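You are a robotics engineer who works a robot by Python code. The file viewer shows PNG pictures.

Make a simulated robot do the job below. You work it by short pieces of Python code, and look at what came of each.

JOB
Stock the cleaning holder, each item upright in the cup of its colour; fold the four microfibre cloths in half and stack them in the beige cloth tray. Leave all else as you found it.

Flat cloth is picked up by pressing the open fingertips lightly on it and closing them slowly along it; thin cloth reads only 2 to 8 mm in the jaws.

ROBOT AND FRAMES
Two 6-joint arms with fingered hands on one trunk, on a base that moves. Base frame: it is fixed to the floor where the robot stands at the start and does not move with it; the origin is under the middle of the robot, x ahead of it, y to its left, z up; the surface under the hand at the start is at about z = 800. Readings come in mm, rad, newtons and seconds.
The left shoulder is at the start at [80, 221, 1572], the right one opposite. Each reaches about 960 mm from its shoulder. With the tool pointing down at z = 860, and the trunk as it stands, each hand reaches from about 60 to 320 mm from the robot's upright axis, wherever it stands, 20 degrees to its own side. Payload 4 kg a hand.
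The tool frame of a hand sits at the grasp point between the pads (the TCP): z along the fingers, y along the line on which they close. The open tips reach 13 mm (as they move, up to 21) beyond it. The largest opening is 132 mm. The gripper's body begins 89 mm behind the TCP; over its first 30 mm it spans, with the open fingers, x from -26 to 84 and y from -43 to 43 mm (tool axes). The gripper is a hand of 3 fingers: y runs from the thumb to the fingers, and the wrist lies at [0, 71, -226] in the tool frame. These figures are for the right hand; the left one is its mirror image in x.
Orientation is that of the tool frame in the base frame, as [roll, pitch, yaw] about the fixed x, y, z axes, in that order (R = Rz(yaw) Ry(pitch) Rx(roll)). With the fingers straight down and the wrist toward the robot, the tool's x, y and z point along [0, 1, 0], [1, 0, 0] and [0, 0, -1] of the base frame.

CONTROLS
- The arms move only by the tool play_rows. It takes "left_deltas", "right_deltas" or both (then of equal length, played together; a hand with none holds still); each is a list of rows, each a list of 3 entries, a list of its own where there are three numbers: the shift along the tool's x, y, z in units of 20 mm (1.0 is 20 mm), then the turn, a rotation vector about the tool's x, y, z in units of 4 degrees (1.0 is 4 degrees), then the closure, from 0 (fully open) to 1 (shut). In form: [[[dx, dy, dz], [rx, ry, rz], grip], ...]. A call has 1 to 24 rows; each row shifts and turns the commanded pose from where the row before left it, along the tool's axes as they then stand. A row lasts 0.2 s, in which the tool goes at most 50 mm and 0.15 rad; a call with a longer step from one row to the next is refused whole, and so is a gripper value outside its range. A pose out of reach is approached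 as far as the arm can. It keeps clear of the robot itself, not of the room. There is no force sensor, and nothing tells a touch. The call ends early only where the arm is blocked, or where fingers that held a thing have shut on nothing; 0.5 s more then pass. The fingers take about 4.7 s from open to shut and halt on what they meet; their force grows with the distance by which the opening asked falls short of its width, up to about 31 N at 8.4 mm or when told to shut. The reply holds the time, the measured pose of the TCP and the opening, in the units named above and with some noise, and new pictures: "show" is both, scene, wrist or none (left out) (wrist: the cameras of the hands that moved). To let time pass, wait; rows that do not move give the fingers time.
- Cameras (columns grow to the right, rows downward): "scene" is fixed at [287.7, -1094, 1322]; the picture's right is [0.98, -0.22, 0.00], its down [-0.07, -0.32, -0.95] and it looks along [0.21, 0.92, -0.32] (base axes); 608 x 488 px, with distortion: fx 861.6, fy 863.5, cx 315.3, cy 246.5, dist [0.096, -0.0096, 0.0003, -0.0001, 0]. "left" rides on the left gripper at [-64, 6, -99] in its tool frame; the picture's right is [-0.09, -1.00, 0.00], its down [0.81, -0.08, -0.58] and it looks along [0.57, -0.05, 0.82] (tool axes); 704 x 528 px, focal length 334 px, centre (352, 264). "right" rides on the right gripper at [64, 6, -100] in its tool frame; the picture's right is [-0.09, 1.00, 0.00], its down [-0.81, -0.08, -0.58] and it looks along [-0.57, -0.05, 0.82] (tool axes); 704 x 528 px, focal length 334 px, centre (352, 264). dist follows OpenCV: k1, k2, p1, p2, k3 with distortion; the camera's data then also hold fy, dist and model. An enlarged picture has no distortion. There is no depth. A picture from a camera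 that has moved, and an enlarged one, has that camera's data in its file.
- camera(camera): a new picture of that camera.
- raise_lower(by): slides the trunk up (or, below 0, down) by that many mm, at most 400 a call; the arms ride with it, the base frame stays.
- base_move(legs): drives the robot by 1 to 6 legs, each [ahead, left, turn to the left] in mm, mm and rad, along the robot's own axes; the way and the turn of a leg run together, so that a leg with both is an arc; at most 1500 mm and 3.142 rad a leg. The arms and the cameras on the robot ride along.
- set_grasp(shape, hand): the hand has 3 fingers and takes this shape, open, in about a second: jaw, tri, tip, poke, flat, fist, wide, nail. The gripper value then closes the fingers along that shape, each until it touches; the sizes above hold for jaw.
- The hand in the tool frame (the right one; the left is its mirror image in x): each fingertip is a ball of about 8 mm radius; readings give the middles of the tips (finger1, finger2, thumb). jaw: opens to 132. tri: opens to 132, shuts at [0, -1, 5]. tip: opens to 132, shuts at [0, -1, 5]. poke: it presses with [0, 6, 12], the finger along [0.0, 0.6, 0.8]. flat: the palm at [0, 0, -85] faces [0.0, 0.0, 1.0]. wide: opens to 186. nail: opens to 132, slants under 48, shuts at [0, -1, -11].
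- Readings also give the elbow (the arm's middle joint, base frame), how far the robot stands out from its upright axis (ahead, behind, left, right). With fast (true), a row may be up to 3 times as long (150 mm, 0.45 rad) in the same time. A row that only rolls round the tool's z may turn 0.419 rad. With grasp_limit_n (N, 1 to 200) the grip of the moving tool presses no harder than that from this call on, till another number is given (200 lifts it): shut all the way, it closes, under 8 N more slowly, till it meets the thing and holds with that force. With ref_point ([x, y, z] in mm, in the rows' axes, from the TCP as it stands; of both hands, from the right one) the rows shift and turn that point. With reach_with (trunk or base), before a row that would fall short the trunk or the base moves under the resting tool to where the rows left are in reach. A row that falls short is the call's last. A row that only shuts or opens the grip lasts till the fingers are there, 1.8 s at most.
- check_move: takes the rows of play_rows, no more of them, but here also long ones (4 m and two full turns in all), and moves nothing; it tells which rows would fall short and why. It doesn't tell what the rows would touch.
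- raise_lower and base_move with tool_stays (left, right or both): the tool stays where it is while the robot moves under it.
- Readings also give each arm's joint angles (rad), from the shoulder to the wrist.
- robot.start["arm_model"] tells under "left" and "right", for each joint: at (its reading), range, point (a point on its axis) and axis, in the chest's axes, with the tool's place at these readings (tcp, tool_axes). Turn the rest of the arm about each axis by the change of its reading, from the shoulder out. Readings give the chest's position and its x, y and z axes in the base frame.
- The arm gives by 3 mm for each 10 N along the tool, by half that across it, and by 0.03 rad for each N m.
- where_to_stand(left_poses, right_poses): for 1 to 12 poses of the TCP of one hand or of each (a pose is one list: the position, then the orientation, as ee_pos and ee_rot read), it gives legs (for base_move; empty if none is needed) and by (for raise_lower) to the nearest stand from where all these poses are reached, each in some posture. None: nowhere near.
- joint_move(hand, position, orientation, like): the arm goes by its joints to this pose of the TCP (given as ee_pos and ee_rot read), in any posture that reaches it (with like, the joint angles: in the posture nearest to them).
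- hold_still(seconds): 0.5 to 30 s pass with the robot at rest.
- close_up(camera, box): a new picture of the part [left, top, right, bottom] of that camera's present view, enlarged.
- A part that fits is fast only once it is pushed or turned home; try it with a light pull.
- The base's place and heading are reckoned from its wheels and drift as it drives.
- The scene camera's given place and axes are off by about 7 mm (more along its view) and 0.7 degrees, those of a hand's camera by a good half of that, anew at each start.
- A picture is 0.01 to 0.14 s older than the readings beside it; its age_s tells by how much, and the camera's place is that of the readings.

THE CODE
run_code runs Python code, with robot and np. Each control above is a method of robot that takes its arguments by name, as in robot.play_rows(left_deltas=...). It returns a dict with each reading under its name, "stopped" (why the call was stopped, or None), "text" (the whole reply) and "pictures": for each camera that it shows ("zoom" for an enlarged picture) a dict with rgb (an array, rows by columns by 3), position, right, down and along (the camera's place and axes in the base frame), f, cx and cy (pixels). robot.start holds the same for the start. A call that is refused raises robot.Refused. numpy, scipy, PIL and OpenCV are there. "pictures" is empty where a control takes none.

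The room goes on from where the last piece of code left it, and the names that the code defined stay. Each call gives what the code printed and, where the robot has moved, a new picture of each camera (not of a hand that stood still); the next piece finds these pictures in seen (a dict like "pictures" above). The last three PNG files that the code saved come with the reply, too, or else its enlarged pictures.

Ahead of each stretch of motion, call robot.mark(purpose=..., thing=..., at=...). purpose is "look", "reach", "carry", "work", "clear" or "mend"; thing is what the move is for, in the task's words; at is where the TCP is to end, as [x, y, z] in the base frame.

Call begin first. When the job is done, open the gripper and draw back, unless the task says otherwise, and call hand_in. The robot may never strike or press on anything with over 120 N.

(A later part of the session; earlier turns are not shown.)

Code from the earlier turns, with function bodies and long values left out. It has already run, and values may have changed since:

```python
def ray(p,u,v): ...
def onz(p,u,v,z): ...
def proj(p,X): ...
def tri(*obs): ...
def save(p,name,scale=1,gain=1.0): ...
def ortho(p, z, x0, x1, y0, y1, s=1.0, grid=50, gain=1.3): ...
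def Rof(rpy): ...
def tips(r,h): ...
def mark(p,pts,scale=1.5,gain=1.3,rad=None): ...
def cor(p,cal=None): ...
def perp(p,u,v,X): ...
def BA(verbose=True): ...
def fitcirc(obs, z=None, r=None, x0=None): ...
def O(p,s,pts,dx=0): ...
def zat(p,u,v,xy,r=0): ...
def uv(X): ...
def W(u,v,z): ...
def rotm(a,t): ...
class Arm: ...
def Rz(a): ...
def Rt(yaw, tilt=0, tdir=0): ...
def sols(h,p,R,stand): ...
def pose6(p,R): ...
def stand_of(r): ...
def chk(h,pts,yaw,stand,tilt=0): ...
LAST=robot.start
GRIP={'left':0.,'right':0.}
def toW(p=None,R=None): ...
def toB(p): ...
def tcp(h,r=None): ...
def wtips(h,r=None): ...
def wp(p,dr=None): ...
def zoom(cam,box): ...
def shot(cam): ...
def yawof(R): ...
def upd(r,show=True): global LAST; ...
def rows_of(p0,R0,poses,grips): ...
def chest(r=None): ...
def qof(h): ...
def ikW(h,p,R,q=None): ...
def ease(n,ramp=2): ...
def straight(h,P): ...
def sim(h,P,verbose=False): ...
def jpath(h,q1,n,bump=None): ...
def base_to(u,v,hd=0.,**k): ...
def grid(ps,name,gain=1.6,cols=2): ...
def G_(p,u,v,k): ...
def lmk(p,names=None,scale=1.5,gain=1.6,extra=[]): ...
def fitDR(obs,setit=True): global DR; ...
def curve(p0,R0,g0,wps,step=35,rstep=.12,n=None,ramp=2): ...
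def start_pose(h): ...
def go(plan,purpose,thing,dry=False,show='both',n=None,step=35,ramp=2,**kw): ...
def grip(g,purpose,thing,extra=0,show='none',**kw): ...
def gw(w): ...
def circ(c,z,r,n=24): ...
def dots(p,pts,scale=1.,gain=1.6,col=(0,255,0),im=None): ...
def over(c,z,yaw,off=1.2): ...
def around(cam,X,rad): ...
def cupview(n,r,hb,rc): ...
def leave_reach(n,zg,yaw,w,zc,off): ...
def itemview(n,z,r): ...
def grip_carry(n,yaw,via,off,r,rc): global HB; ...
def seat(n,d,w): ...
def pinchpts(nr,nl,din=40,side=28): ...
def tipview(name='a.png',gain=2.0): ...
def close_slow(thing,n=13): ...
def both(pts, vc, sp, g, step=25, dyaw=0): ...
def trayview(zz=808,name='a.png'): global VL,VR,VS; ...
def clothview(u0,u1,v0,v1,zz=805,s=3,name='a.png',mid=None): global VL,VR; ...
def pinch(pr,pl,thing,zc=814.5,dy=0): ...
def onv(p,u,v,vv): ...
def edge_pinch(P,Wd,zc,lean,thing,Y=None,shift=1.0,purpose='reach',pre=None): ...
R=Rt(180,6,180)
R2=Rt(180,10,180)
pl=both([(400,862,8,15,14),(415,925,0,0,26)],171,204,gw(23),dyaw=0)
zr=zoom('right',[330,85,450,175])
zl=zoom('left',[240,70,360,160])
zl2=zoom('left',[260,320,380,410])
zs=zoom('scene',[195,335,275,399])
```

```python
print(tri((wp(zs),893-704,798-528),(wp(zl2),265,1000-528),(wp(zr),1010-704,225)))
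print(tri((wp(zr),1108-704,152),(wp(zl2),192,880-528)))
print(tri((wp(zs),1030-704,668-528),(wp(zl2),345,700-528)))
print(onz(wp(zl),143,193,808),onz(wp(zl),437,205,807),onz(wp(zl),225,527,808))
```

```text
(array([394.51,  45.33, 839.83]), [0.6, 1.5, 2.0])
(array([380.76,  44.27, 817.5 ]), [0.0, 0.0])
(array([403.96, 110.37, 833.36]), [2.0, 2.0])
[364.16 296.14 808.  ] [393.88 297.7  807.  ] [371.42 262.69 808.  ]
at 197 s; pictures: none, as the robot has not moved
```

```python
def edge_pinch(A,thing,purpose='reach',Wd=21,pre=None):
    # A: hand -> (xy, z, lean, yaw, shift)
    go({h:(pre[h] if pre else [])+[(np.r_[a[0],a[1]+14],Rt(a[3],a[2],180),gw(Wd),4,22),(np.r_[a[0],a[1]],Rt(a[3],a[2],180),gw(Wd),0,7)] for h,a in A.items()},purpose,thing,show='none')
    n=int(Wd//3.2);rows={}
    for h,a in A.items():
        p,R=tcp(h);d=-R[:,1].copy();d[2]=0;d=R.T@(d/np.linalg.norm(d))*a[4]*(Wd/2+1)/n/20
        rows[h+'_deltas']=[[d.round(4).tolist(),[0,0,0],float(g)] for g in np.linspace(GRIP[h],1,n+1)[1:]]+[[[0,0,0],[0,0,0],1.]]
    r=robot.play_rows(**rows,grasp_limit_n=200,show='none');GRIP.update({h:1. for h in A});upd(r)
    print(r['right_fingertips'],r['left_fingertips'])
pre={'right':[(np.array([399,68,865.]),Rt(176),gw(23),10,24)],'left':[(np.array([388,277,865.]),Rt(-172,-4.5,180),gw(23),10,24)]}
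edge_pinch({'right':((399,68),827,0,175,0),'left':((386.5,278),819.0,-4.5,-171,1)},'yellow cloth','mend',Wd=22,pre=pre);tipview()
```

```text
left [386.2 278.  821.8] yaw -171.1 z [0.079, 0.005, -0.997] w 22.1 q [-0.52 -0.35  1.75 -0.62 -0.84 -2.18]
right [399.6  67.8 827.6] yaw 175.1 z [0.001, 0.002, -1.0] w 23.4 q [-0.51 -0.27  1.73 -0.47 -0.9  -2.36]
t 199.6 chest [78.2, 147.7, 1501.8] base [ 11.87 162.24] -0.22
left [397.9 279.6 819.9] yaw -171.1 z [0.077, 0.005, -0.997] w 8.6 q [-0.48 -0.33  1.73 -0.6  -0.83 -2.21]
right [399.4  67.8 827.2] yaw 175.1 z [0.001, 0.002, -1.0] w 14.7 q [-0.51 -0.27  1.73 -0.47 -0.9  -2.36]
t 201.5 chest [78.6, 147.6, 1501.7] base [ 11.87 162.24] -0.22
[[12.0, 9.3, 2.5], [-11.8, 8.9, 3.0], [-0.5, -8.0, -0.6]] [[-12.6, 5.9, 1.9], [12.2, 8.5, 2.7], [-0.2, -4.1, -1.6]]
at 202 s; pictures: scene, right, left, a.png
```

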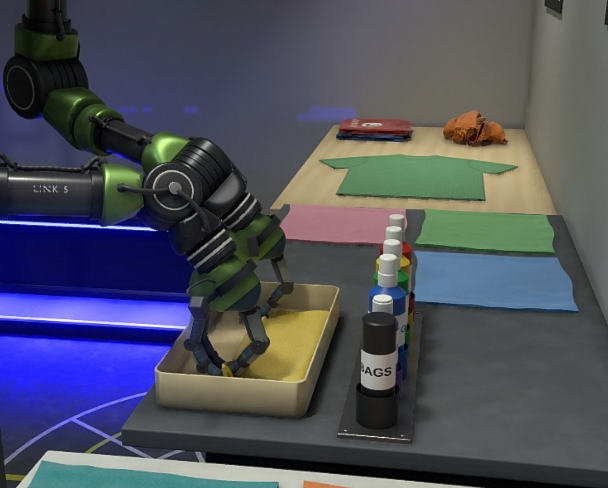

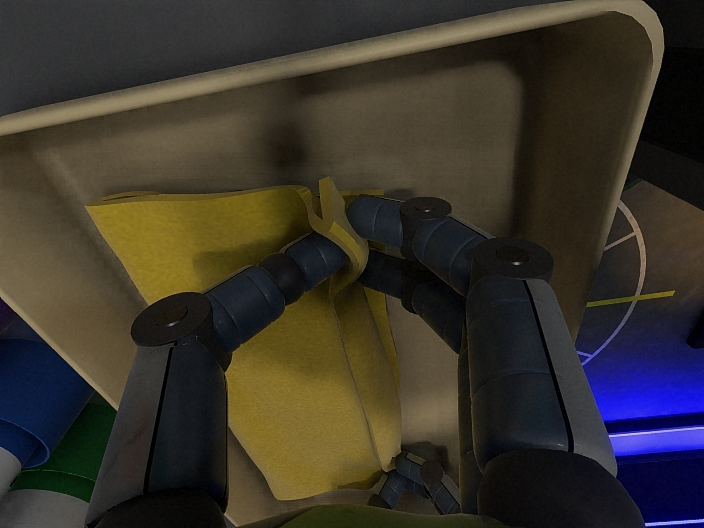

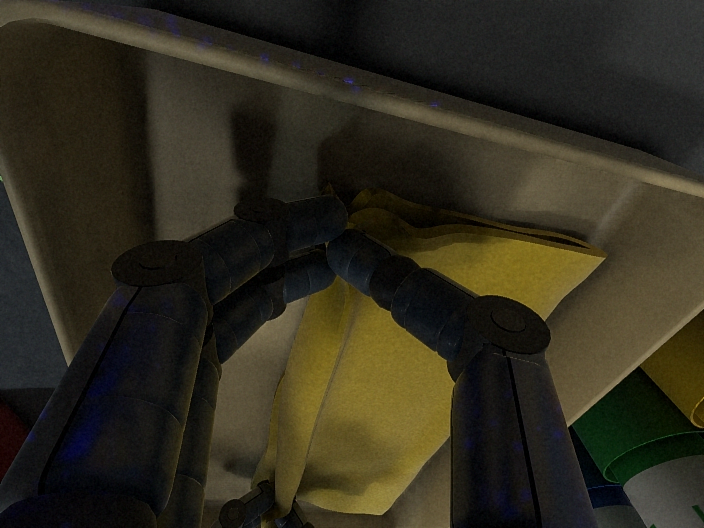

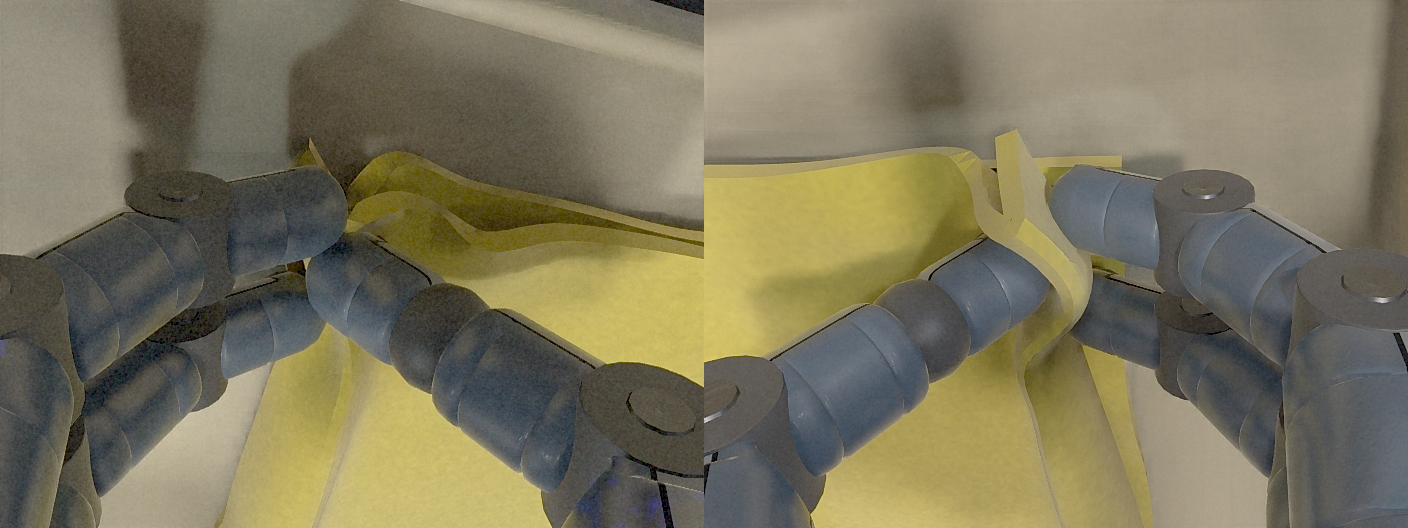

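```python
SP=210
pl=both([(400,842,0,8,10),(425,890,0,0,18)],173,SP,1,dyaw=4)
go(pl,'mend','yellow cloth',show='none');trayview(808)
```

```text
left [425.  277.8 889.2] yaw -175.8 z [0.004, 0.0, -1.0] w 8.3 q [-0.4  -0.27  1.9  -0.36 -1.02 -2.57]
right [425.3  68.  889.6] yaw 175.8 z [0.003, -0.002, -1.0] w 14.7 q [-0.47 -0.24  1.88 -0.4  -1.05 -2.51]
t 204.4 chest [79.3, 147.3, 1501.7] base [ 11.87 162.24] -0.22
at 204 s; pictures: scene, right, left, a.png, b.png
```

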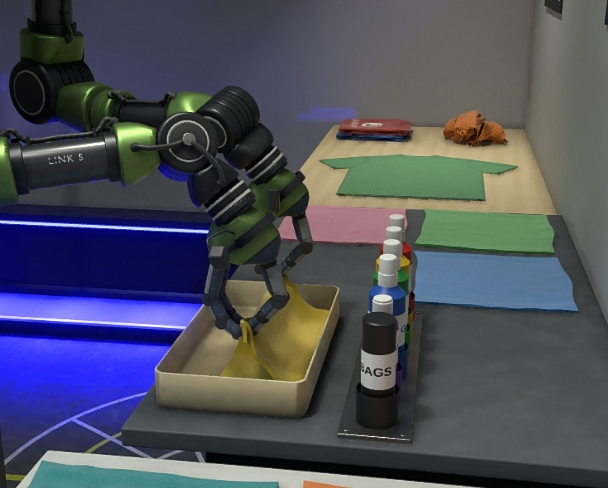

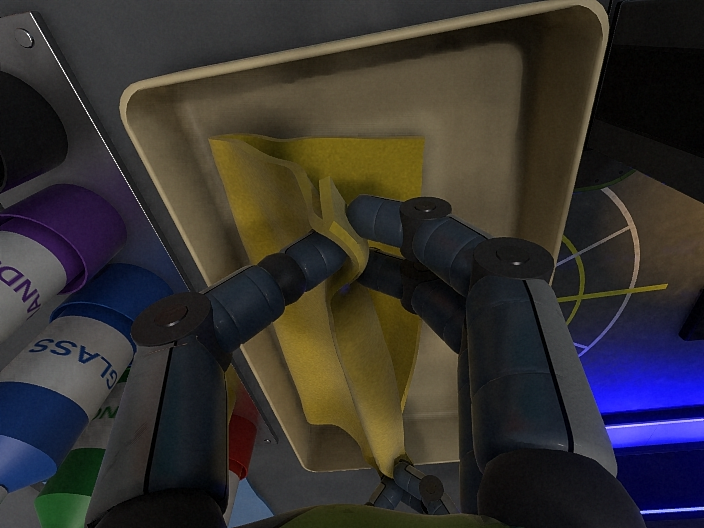

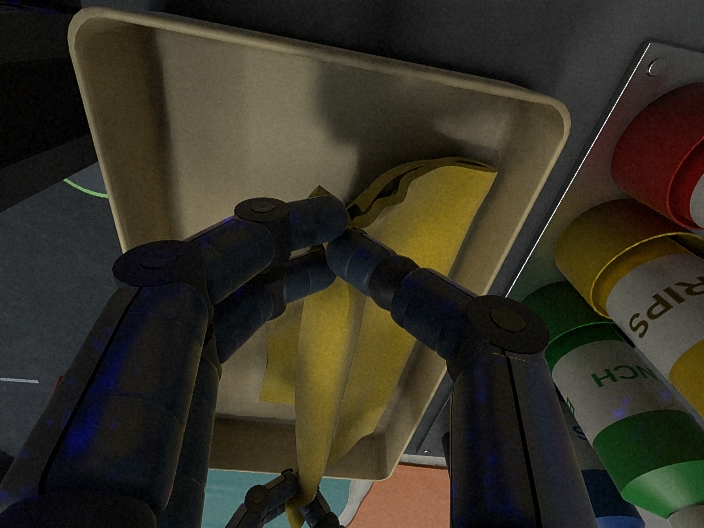

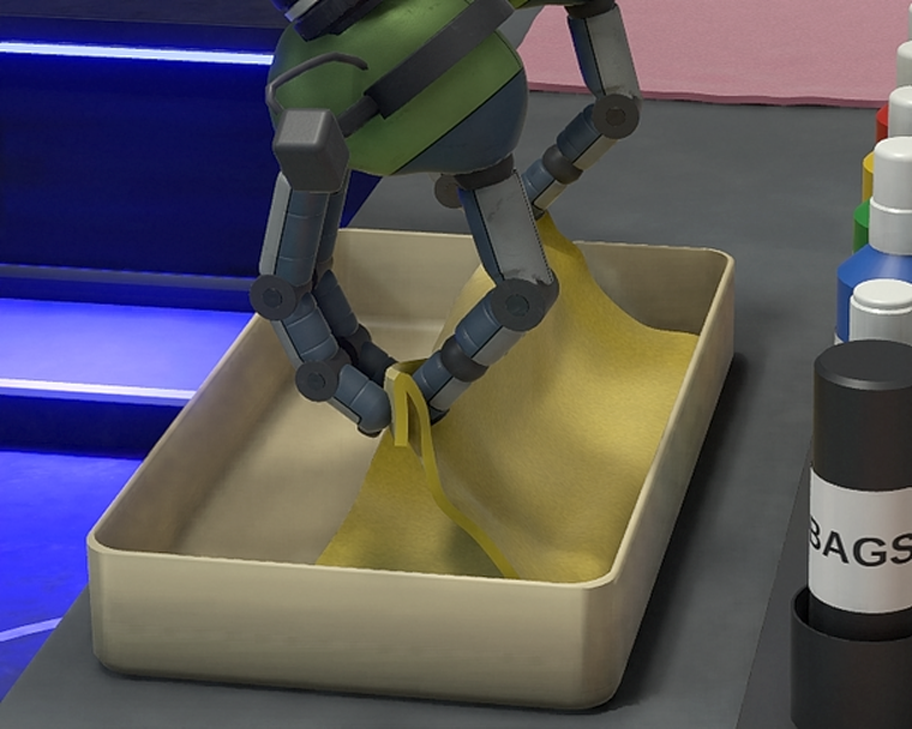

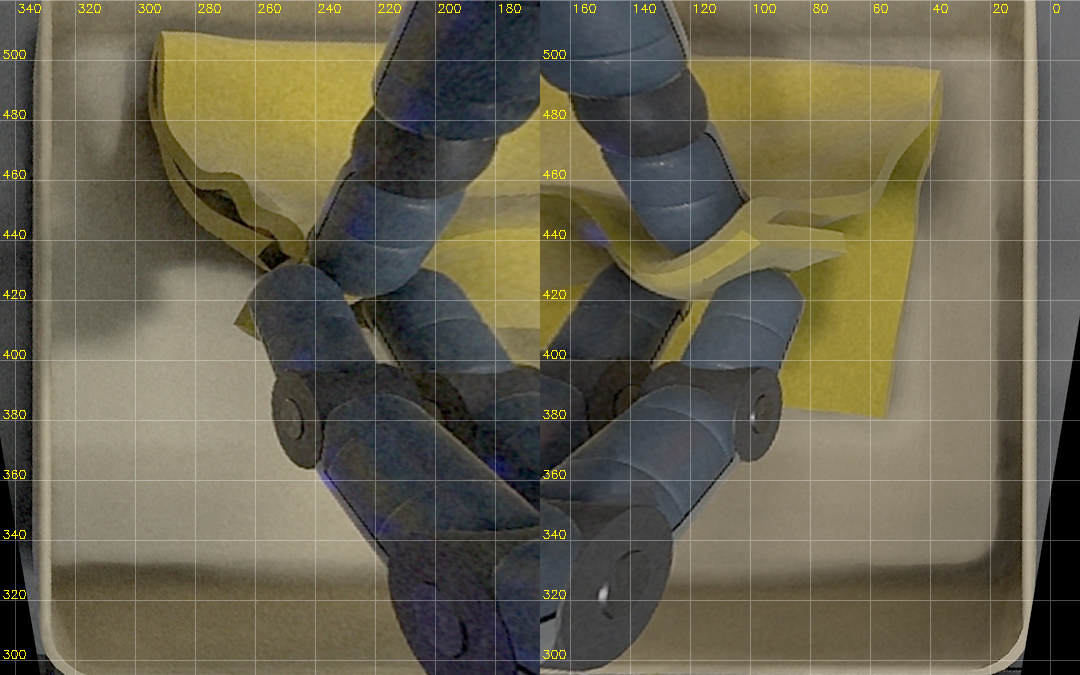

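```python
R=Rt(176,6,180);R2=Rt(-174,0,180)
go({'right':[(np.array([400,68,838.]),R,1,0,14)],'left':[(np.array([398,279,828.]),R2,1,0,14)]},'mend','yellow cloth',show='none')
go({'left':[(np.array([398,279,829.]),R2,gw(18),0,5),(np.array([396,279,848.]),Rt(-174,-6,180),gw(38),0,8)]},'mend','yellow cloth',show='none');trayview(808)
```

```text
left [397.8 279.2 828.3] yaw -174.3 z [0.0, 0.0, -1.0] w 8.3 q [-0.44 -0.3   1.76 -0.45 -0.88 -2.41]
right [400.5  67.7 839. ] yaw 175.8 z [-0.1, 0.002, -0.995] w 14.7 q [-0.47 -0.23  1.74 -0.35 -1.01 -2.5 ]
t 206.5 chest [79.1, 147.5, 1501.7] base [ 11.87 162.24] -0.22
left [395.9 278.2 848.1] yaw -173.7 z [0.104, -0.005, -0.995] w 37.4 q [-0.49 -0.37  1.84 -0.56 -0.84 -2.29]
right [400.2  67.7 838.5] yaw 175.8 z [-0.1, 0.002, -0.995] w 14.7 q [-0.47 -0.23  1.74 -0.35 -1.01 -2.5 ]
t 208.8 chest [79.0, 147.6, 1501.7] base [ 11.87 162.24] -0.22
at 209 s; pictures: scene, right, left, a.png, b.png
```

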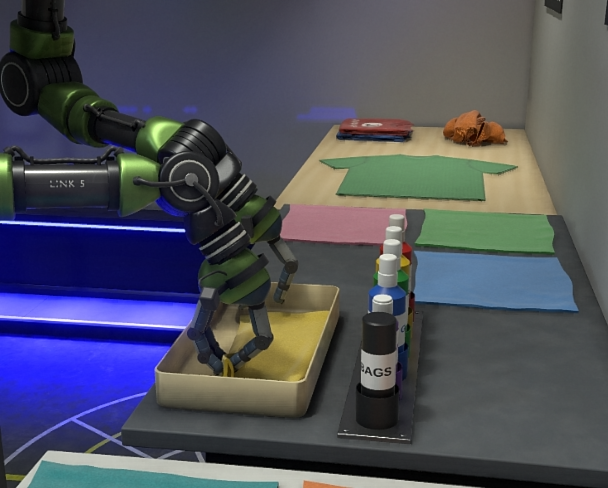

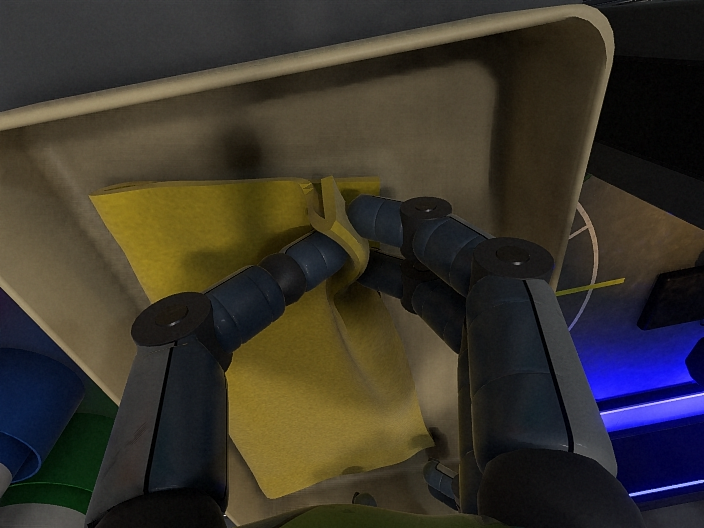

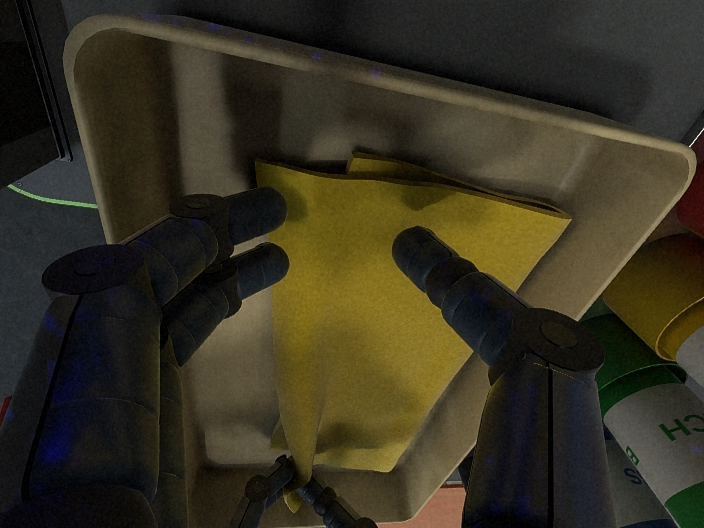

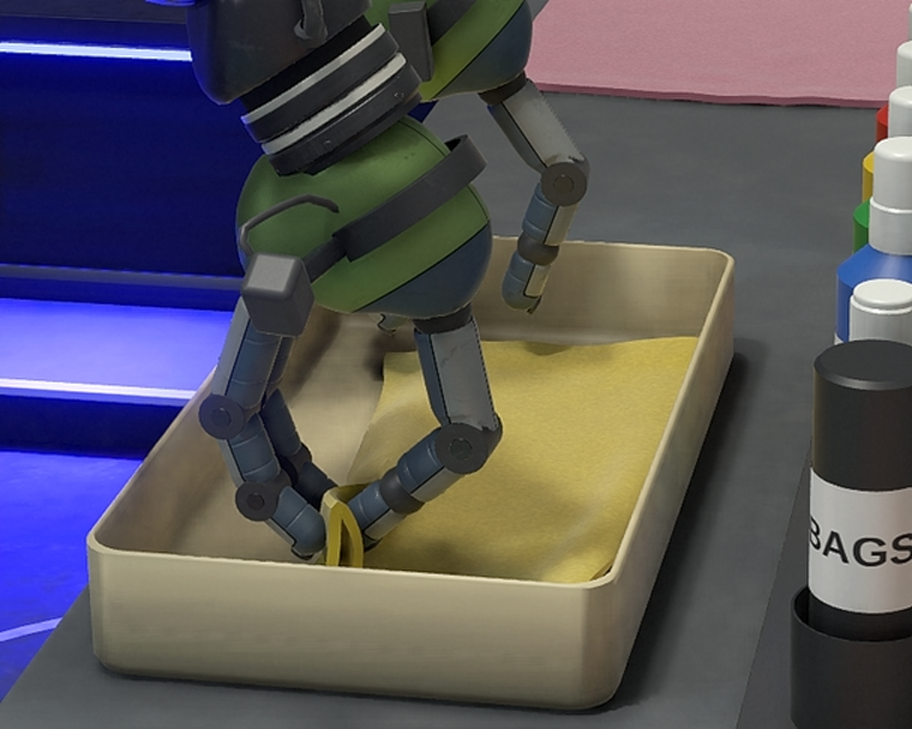

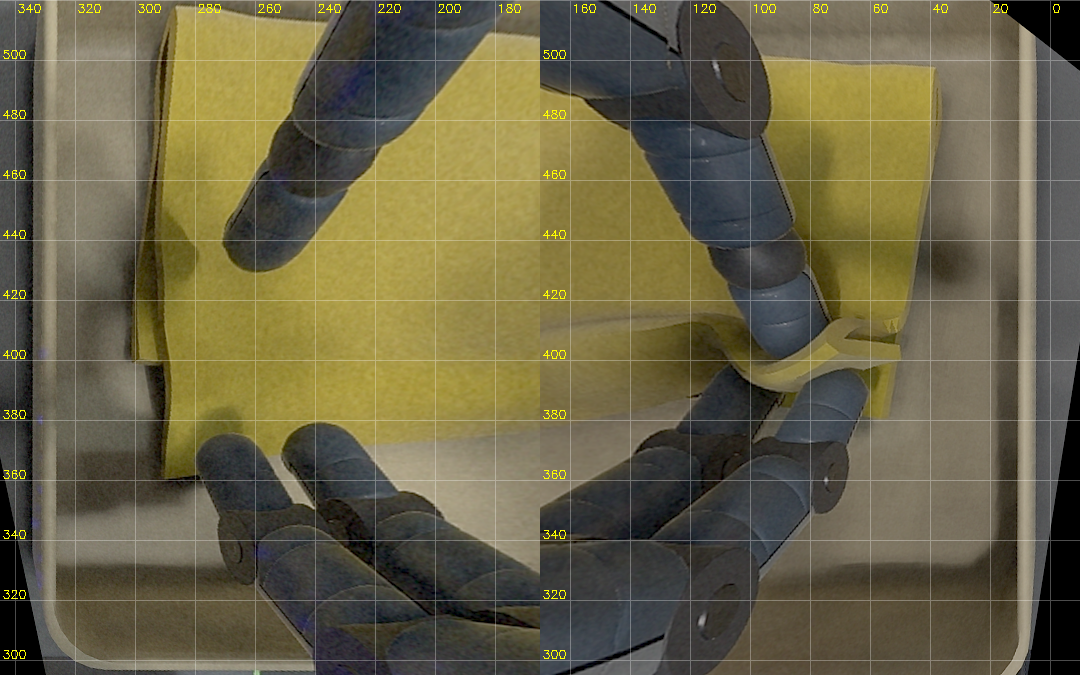

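```python
edge_pinch({'left':((382.5,271),817.8,-2,-172,-.3)},'yellow cloth','mend',Wd=21.5)
tipview('c.png')
if LAST['left_gripper_width']>6:
    pl=both([(392,846,0,8,10),(425,890,0,0,18)],170,204,1,dyaw=4);pl['right'][0][0][2]=852;pl['right'][0][0][0]=402;pl['left'][0][0][0]=382;pl['left'][0][0][2]=838;pl['right'][1][0][2]=899
    go(pl,'mend','yellow cloth',show='none');trayview(808)
```

```text
left [382.7 271.5 820.7] yaw -172.0 z [0.037, 0.001, -0.999] w 21.4 q [-0.52 -0.34  1.75 -0.56 -0.88 -2.23]
right [399.8  67.6 838.5] yaw 175.8 z [-0.1, 0.002, -0.995] w 14.7 q [-0.47 -0.23  1.74 -0.35 -1.01 -2.49]
t 211.0 chest [78.2, 147.8, 1501.8] base [ 11.87 162.24] -0.22
left [380.1 270.4 819.2] yaw -172.0 z [0.035, 0.002, -0.999] w 7.7 q [-0.53 -0.34  1.75 -0.57 -0.88 -2.21]
right [400.1  67.8 838.5] yaw 175.8 z [-0.1, 0.002, -0.995] w 14.7 q [-0.47 -0.23  1.74 -0.35 -1.01 -2.5 ]
t 213.1 chest [78.9, 147.7, 1501.7] base [ 11.87 162.24] -0.22
[[11.6, 8.8, 3.0], [-11.8, 8.9, 3.0], [-0.5, -8.0, -0.6]] [[-12.1, 5.8, 2.9], [11.6, 7.8, 2.6], [-0.5, -5.8, -0.3]]
left [424.2 272.8 888.4] yaw -176.0 z [0.001, -0.002, -1.0] w 5.4 q [-0.41 -0.26  1.9  -0.36 -1.03 -2.56]
right [425.4  68.7 898.8] yaw 176.2 z [-0.007, 0.0, -1.0] w 14.4 q [-0.47 -0.23  1.91 -0.37 -1.08 -2.54]
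t 215.2 chest [79.4, 147.4, 1501.7] base [ 11.87 162.24] -0.22
at 215 s; pictures: scene, right, left, c.png, a.png, b.png
```

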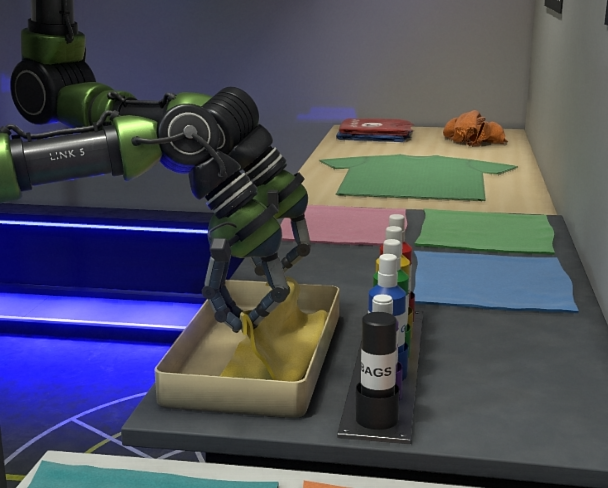

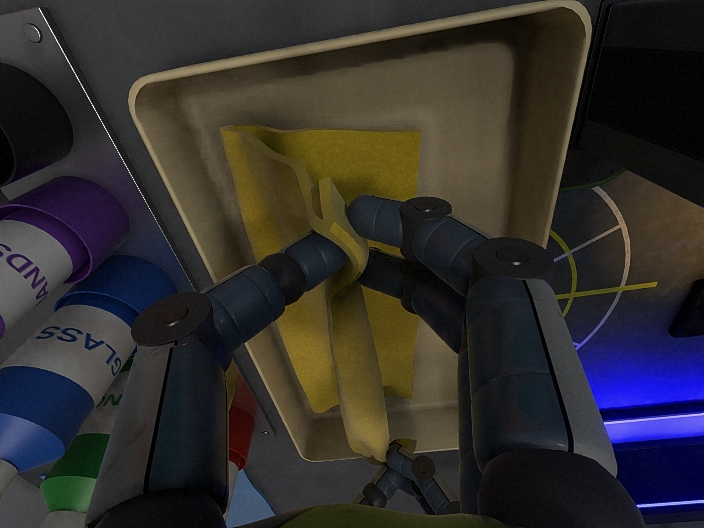

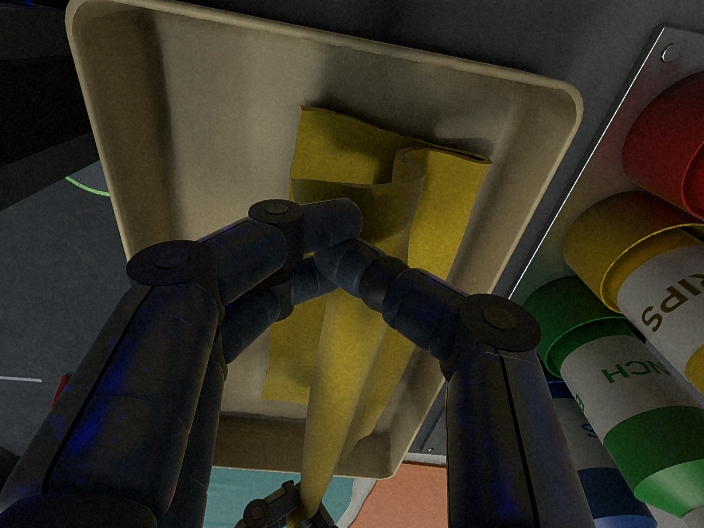

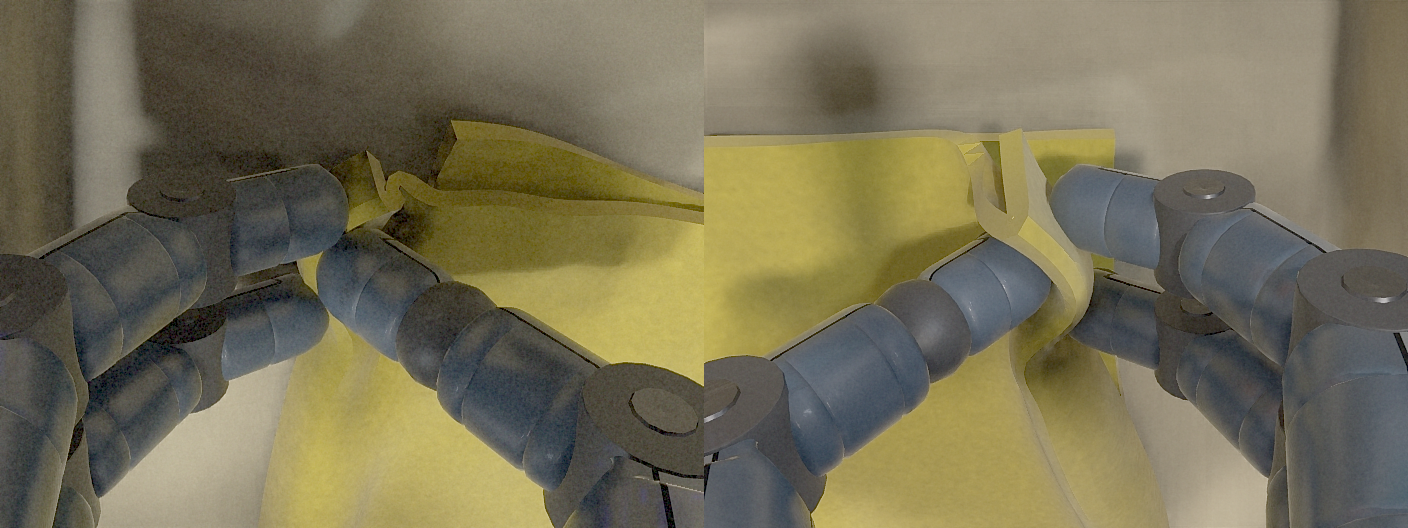

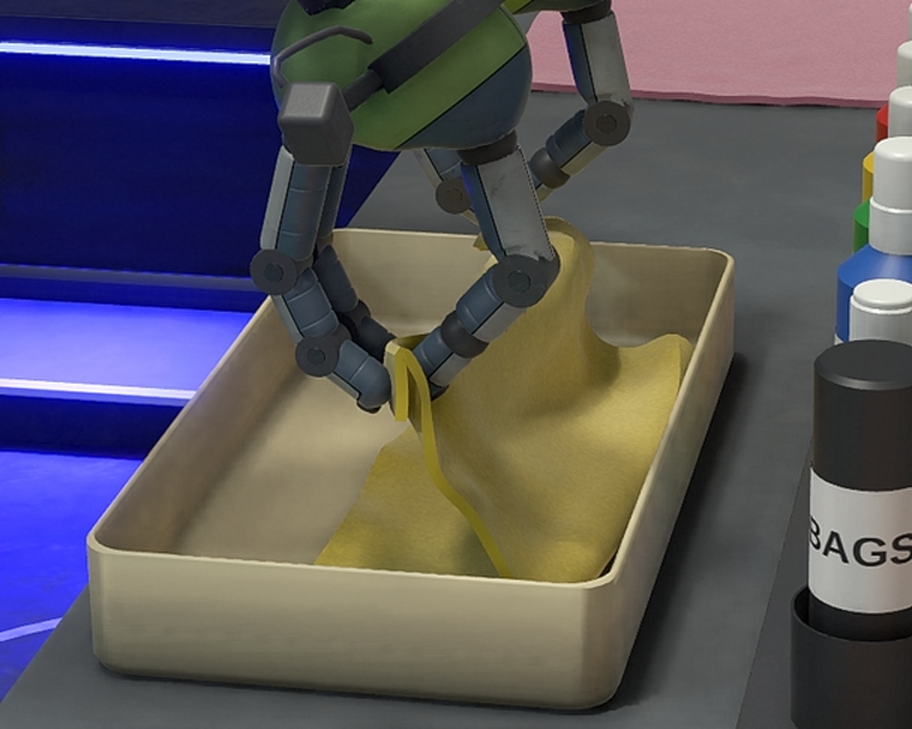

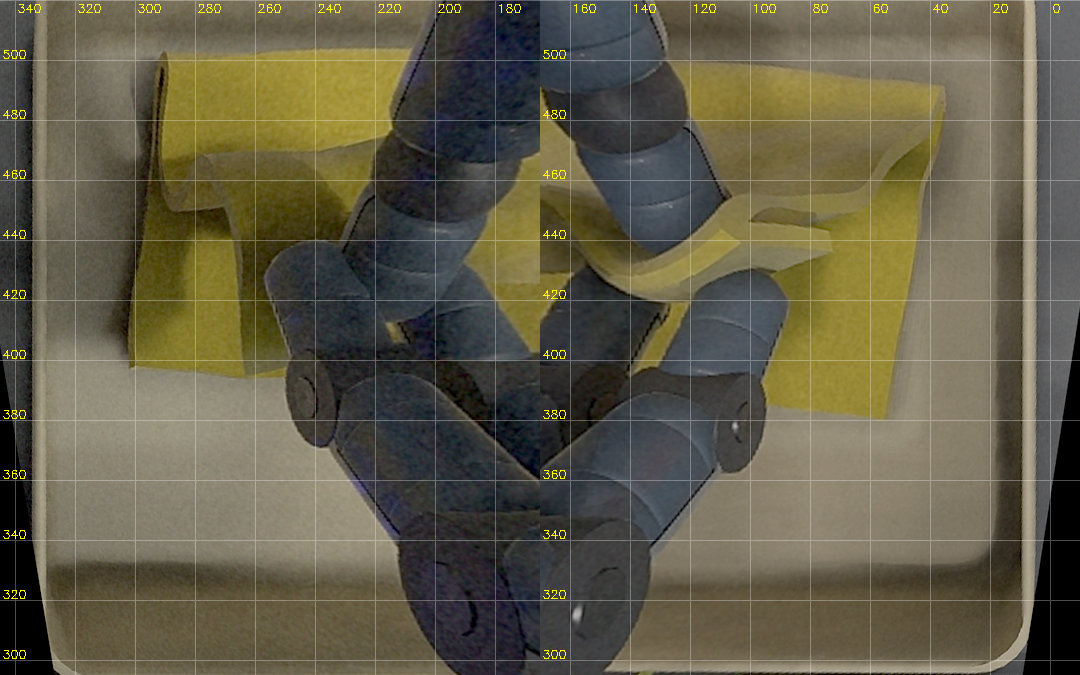

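```python
pl=both([(420,975,3,30,22),(362,1046,6,0,18)],170,204,1,dyaw=4)
pl['left'][0][0][2]=980;pl['left'][1][0][2]=1060
go(pl,'mend','yellow cloth',show='none')
z=zoom('scene',[130,180,370,420]);zl=zoom('left',[260,50,440,185]);zr=zoom('right',[260,50,440,185]);grid([zl,zr,z],'a.png',1.6)
```

```text
left [ 361.8  271.  1059.7] yaw -176.0 z [-0.102, 0.003, -0.995] w 5.4 q [-0.49 -0.24  2.42 -0.31 -1.65 -2.69]
right [ 361.1   68.  1045.8] yaw 176.1 z [-0.102, -0.005, -0.995] w 14.4 q [-0.54 -0.24  2.37 -0.34 -1.62 -2.64]
t 218.1 chest [79.0, 147.4, 1501.7] base [ 11.87 162.24] -0.22
at 218 s; pictures: scene, right, left, a.png
```

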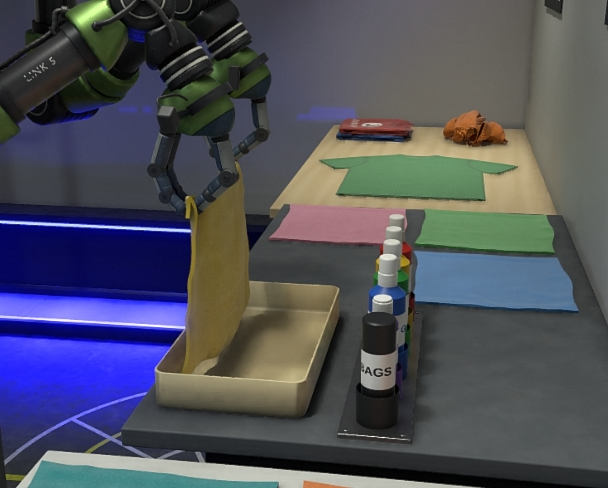

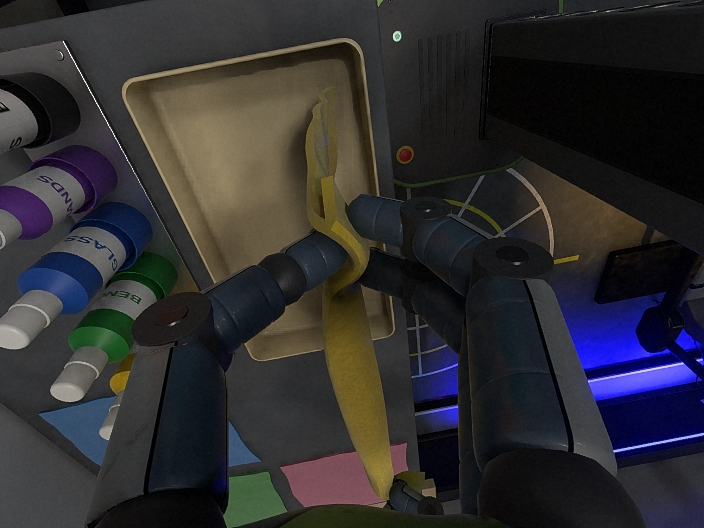

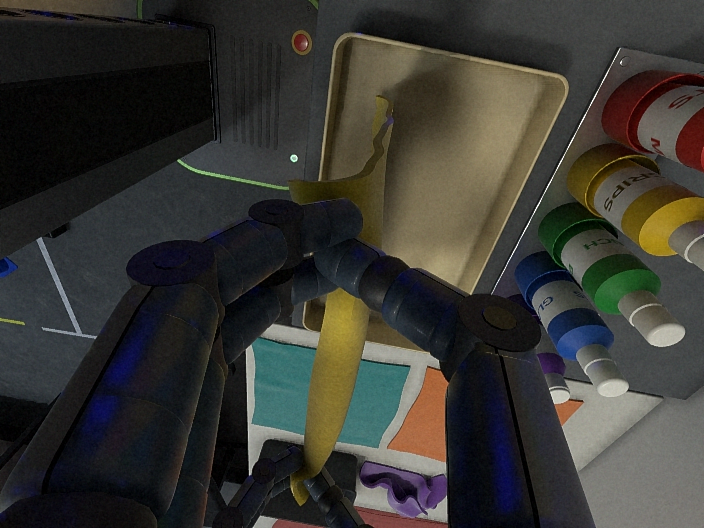

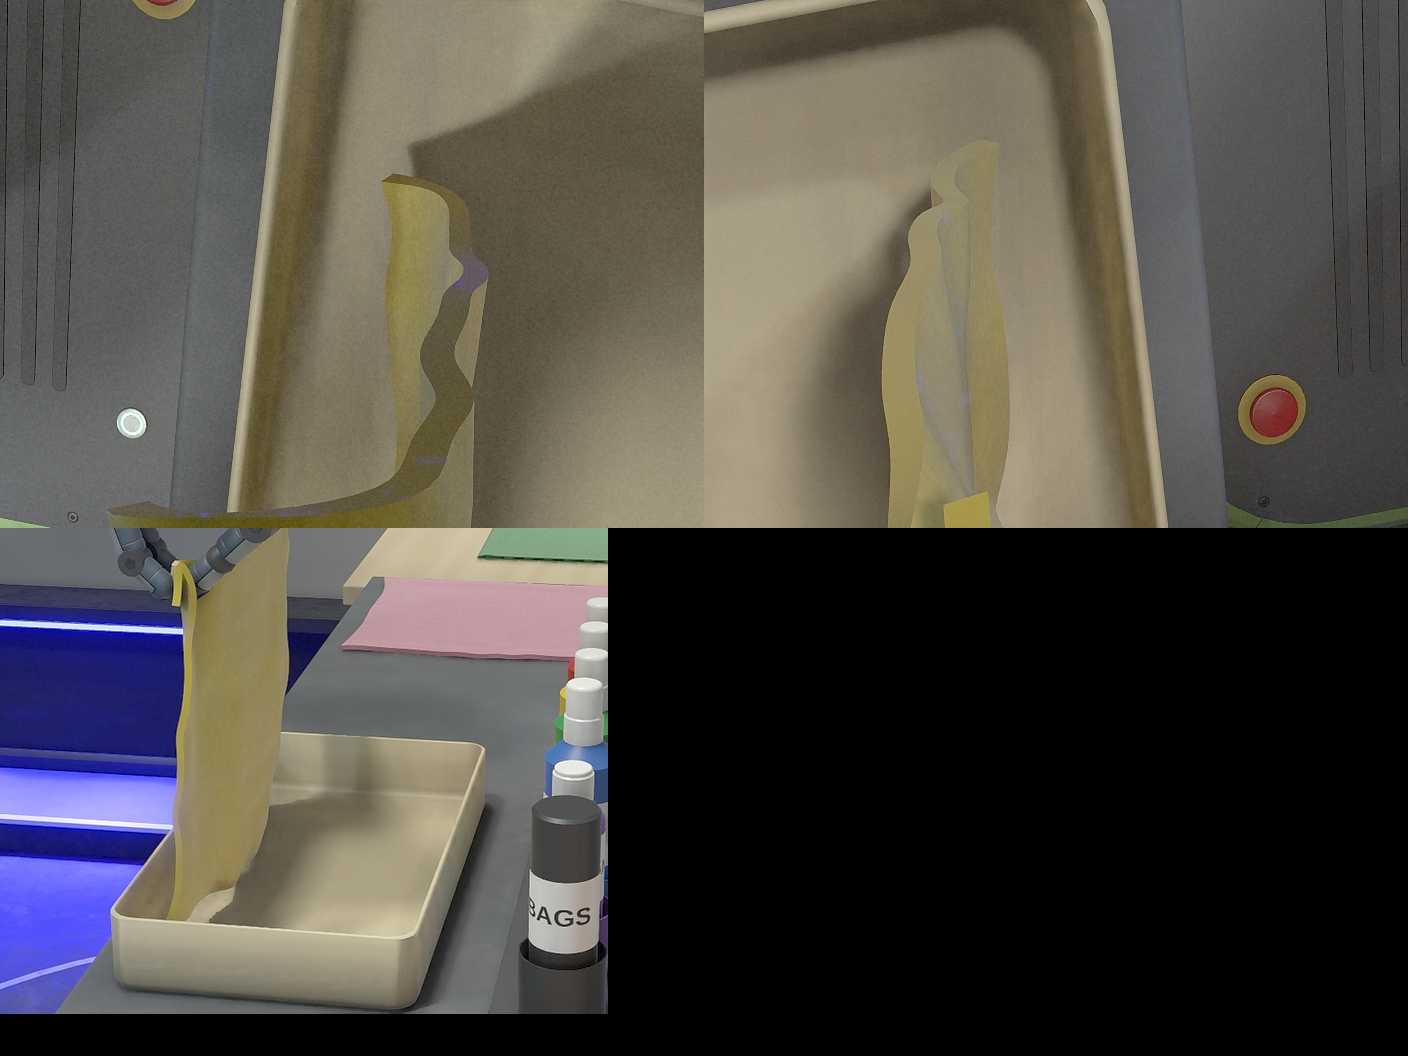

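```python
for zz in(806,816,826):print(zz,onz(wp(zl),386,179,zz),onz(wp(zr),993-704,142,zz))
pl=both([(352,1033,6,4,10),(385,1008,6,10,14),(482,912,6,0,16)],169,204,1,dyaw=4)
for w in pl['left']:w[0][2]+=12
go(pl,'mend','yellow cloth',show='none');trayview(807)
```

```text
806 [344.03 285.46 806.  ] [345.24  40.56 806.  ]
816 [344.64 286.84 816.  ] [345.65  39.45 816.  ]
826 [345.25 288.21 826.  ] [346.05  38.35 826.  ]
left [481.3 271.8 924.1] yaw -176.0 z [-0.103, 0.003, -0.995] w 5.1 q [-0.33 -0.06  1.83 -0.24 -1.23 -2.73]
right [481.6  66.7 912. ] yaw 176.1 z [-0.106, 0.003, -0.994] w 14.4 q [-0.36 -0.04  1.78 -0.26 -1.2  -2.69]
t 224.3 chest [80.0, 147.0, 1501.7] base [ 11.87 162.24] -0.22
at 224 s; pictures: scene, right, left, a.png, b.png
```

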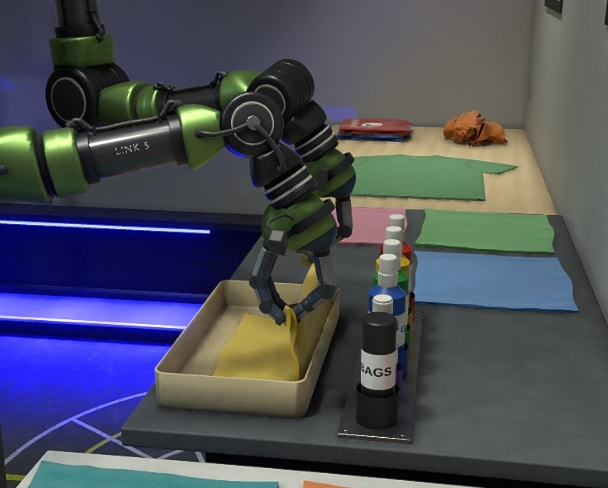

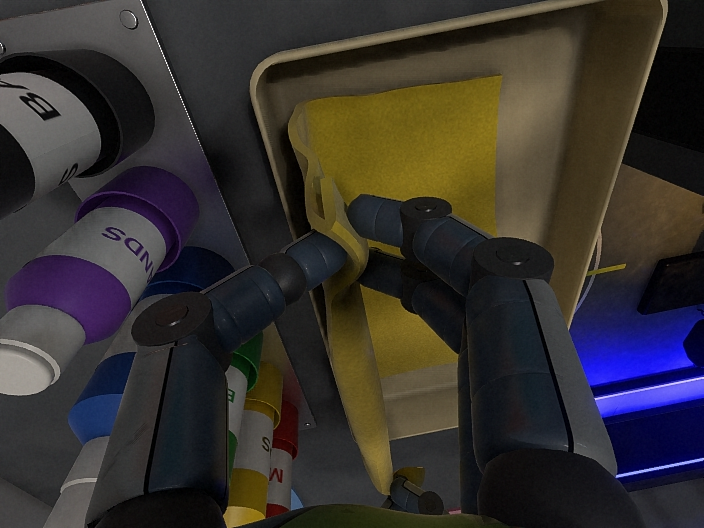

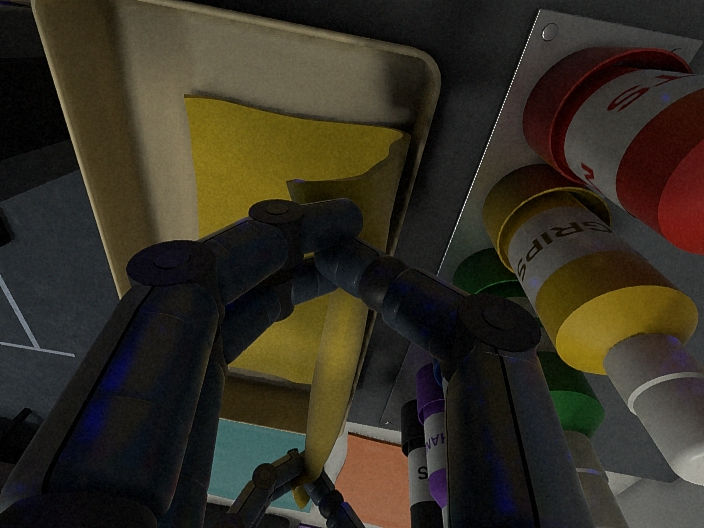

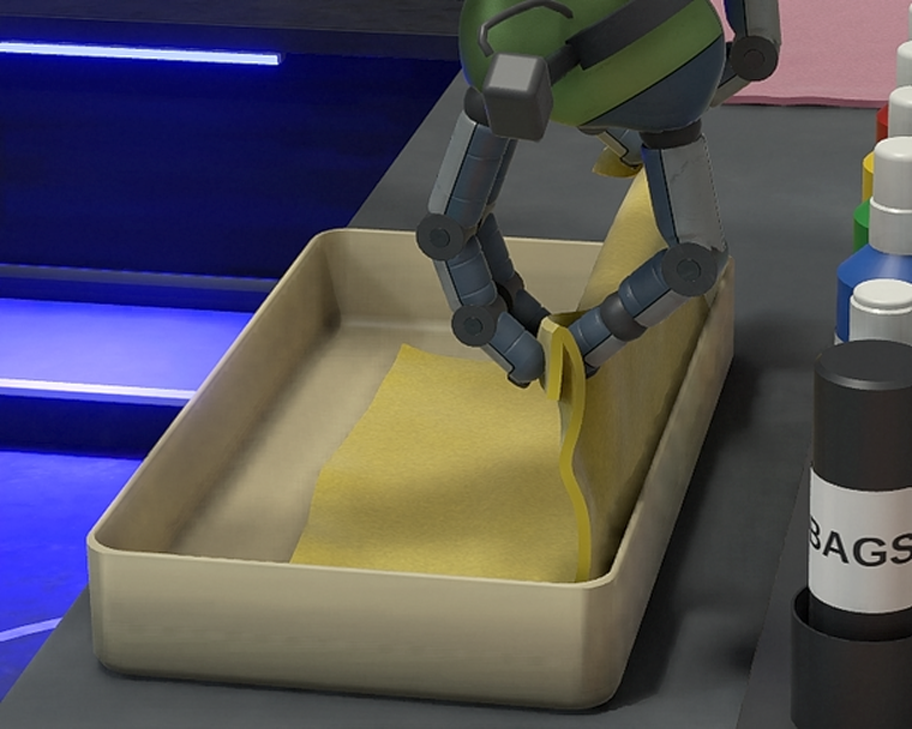

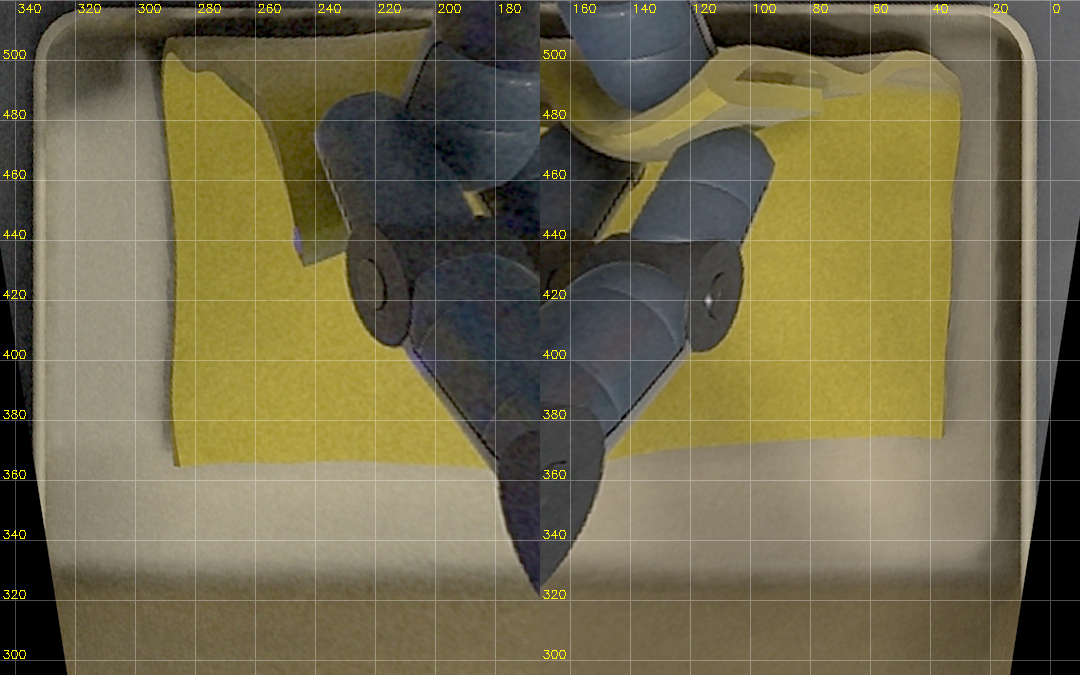

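```python
def Wp(u,v,z,yaw,lean,b,s,g=1):return (np.array([u,v,z],float),Rt(yaw,lean,180),g,b,s)
go({'right':[Wp(490,66,900,176,8,0,10),Wp(445,65,878,176,14,25,16),Wp(402,64,834,176,20,0,13)],
    'left':[Wp(484,270,921,-176,6,0,10),Wp(430,268,890,-176,8,25,16),Wp(391,267,834,-176,10,0,13)]},'mend','yellow cloth',show='none');trayview(809)
```

```text
left [390.9 266.5 834.2] yaw -175.7 z [-0.174, -0.006, -0.985] w 5.1 q [-0.42 -0.23  1.74 -0.29 -1.06 -2.56]
right [402.1  64.4 834.4] yaw 175.6 z [-0.342, -0.002, -0.94] w 14.1 q [-0.38 -0.09  1.61 -0.18 -1.22 -2.66]
t 227.2 chest [79.7, 147.3, 1501.7] base [ 11.87 162.24] -0.22
at 227 s; pictures: scene, right, left, a.png, b.png
```

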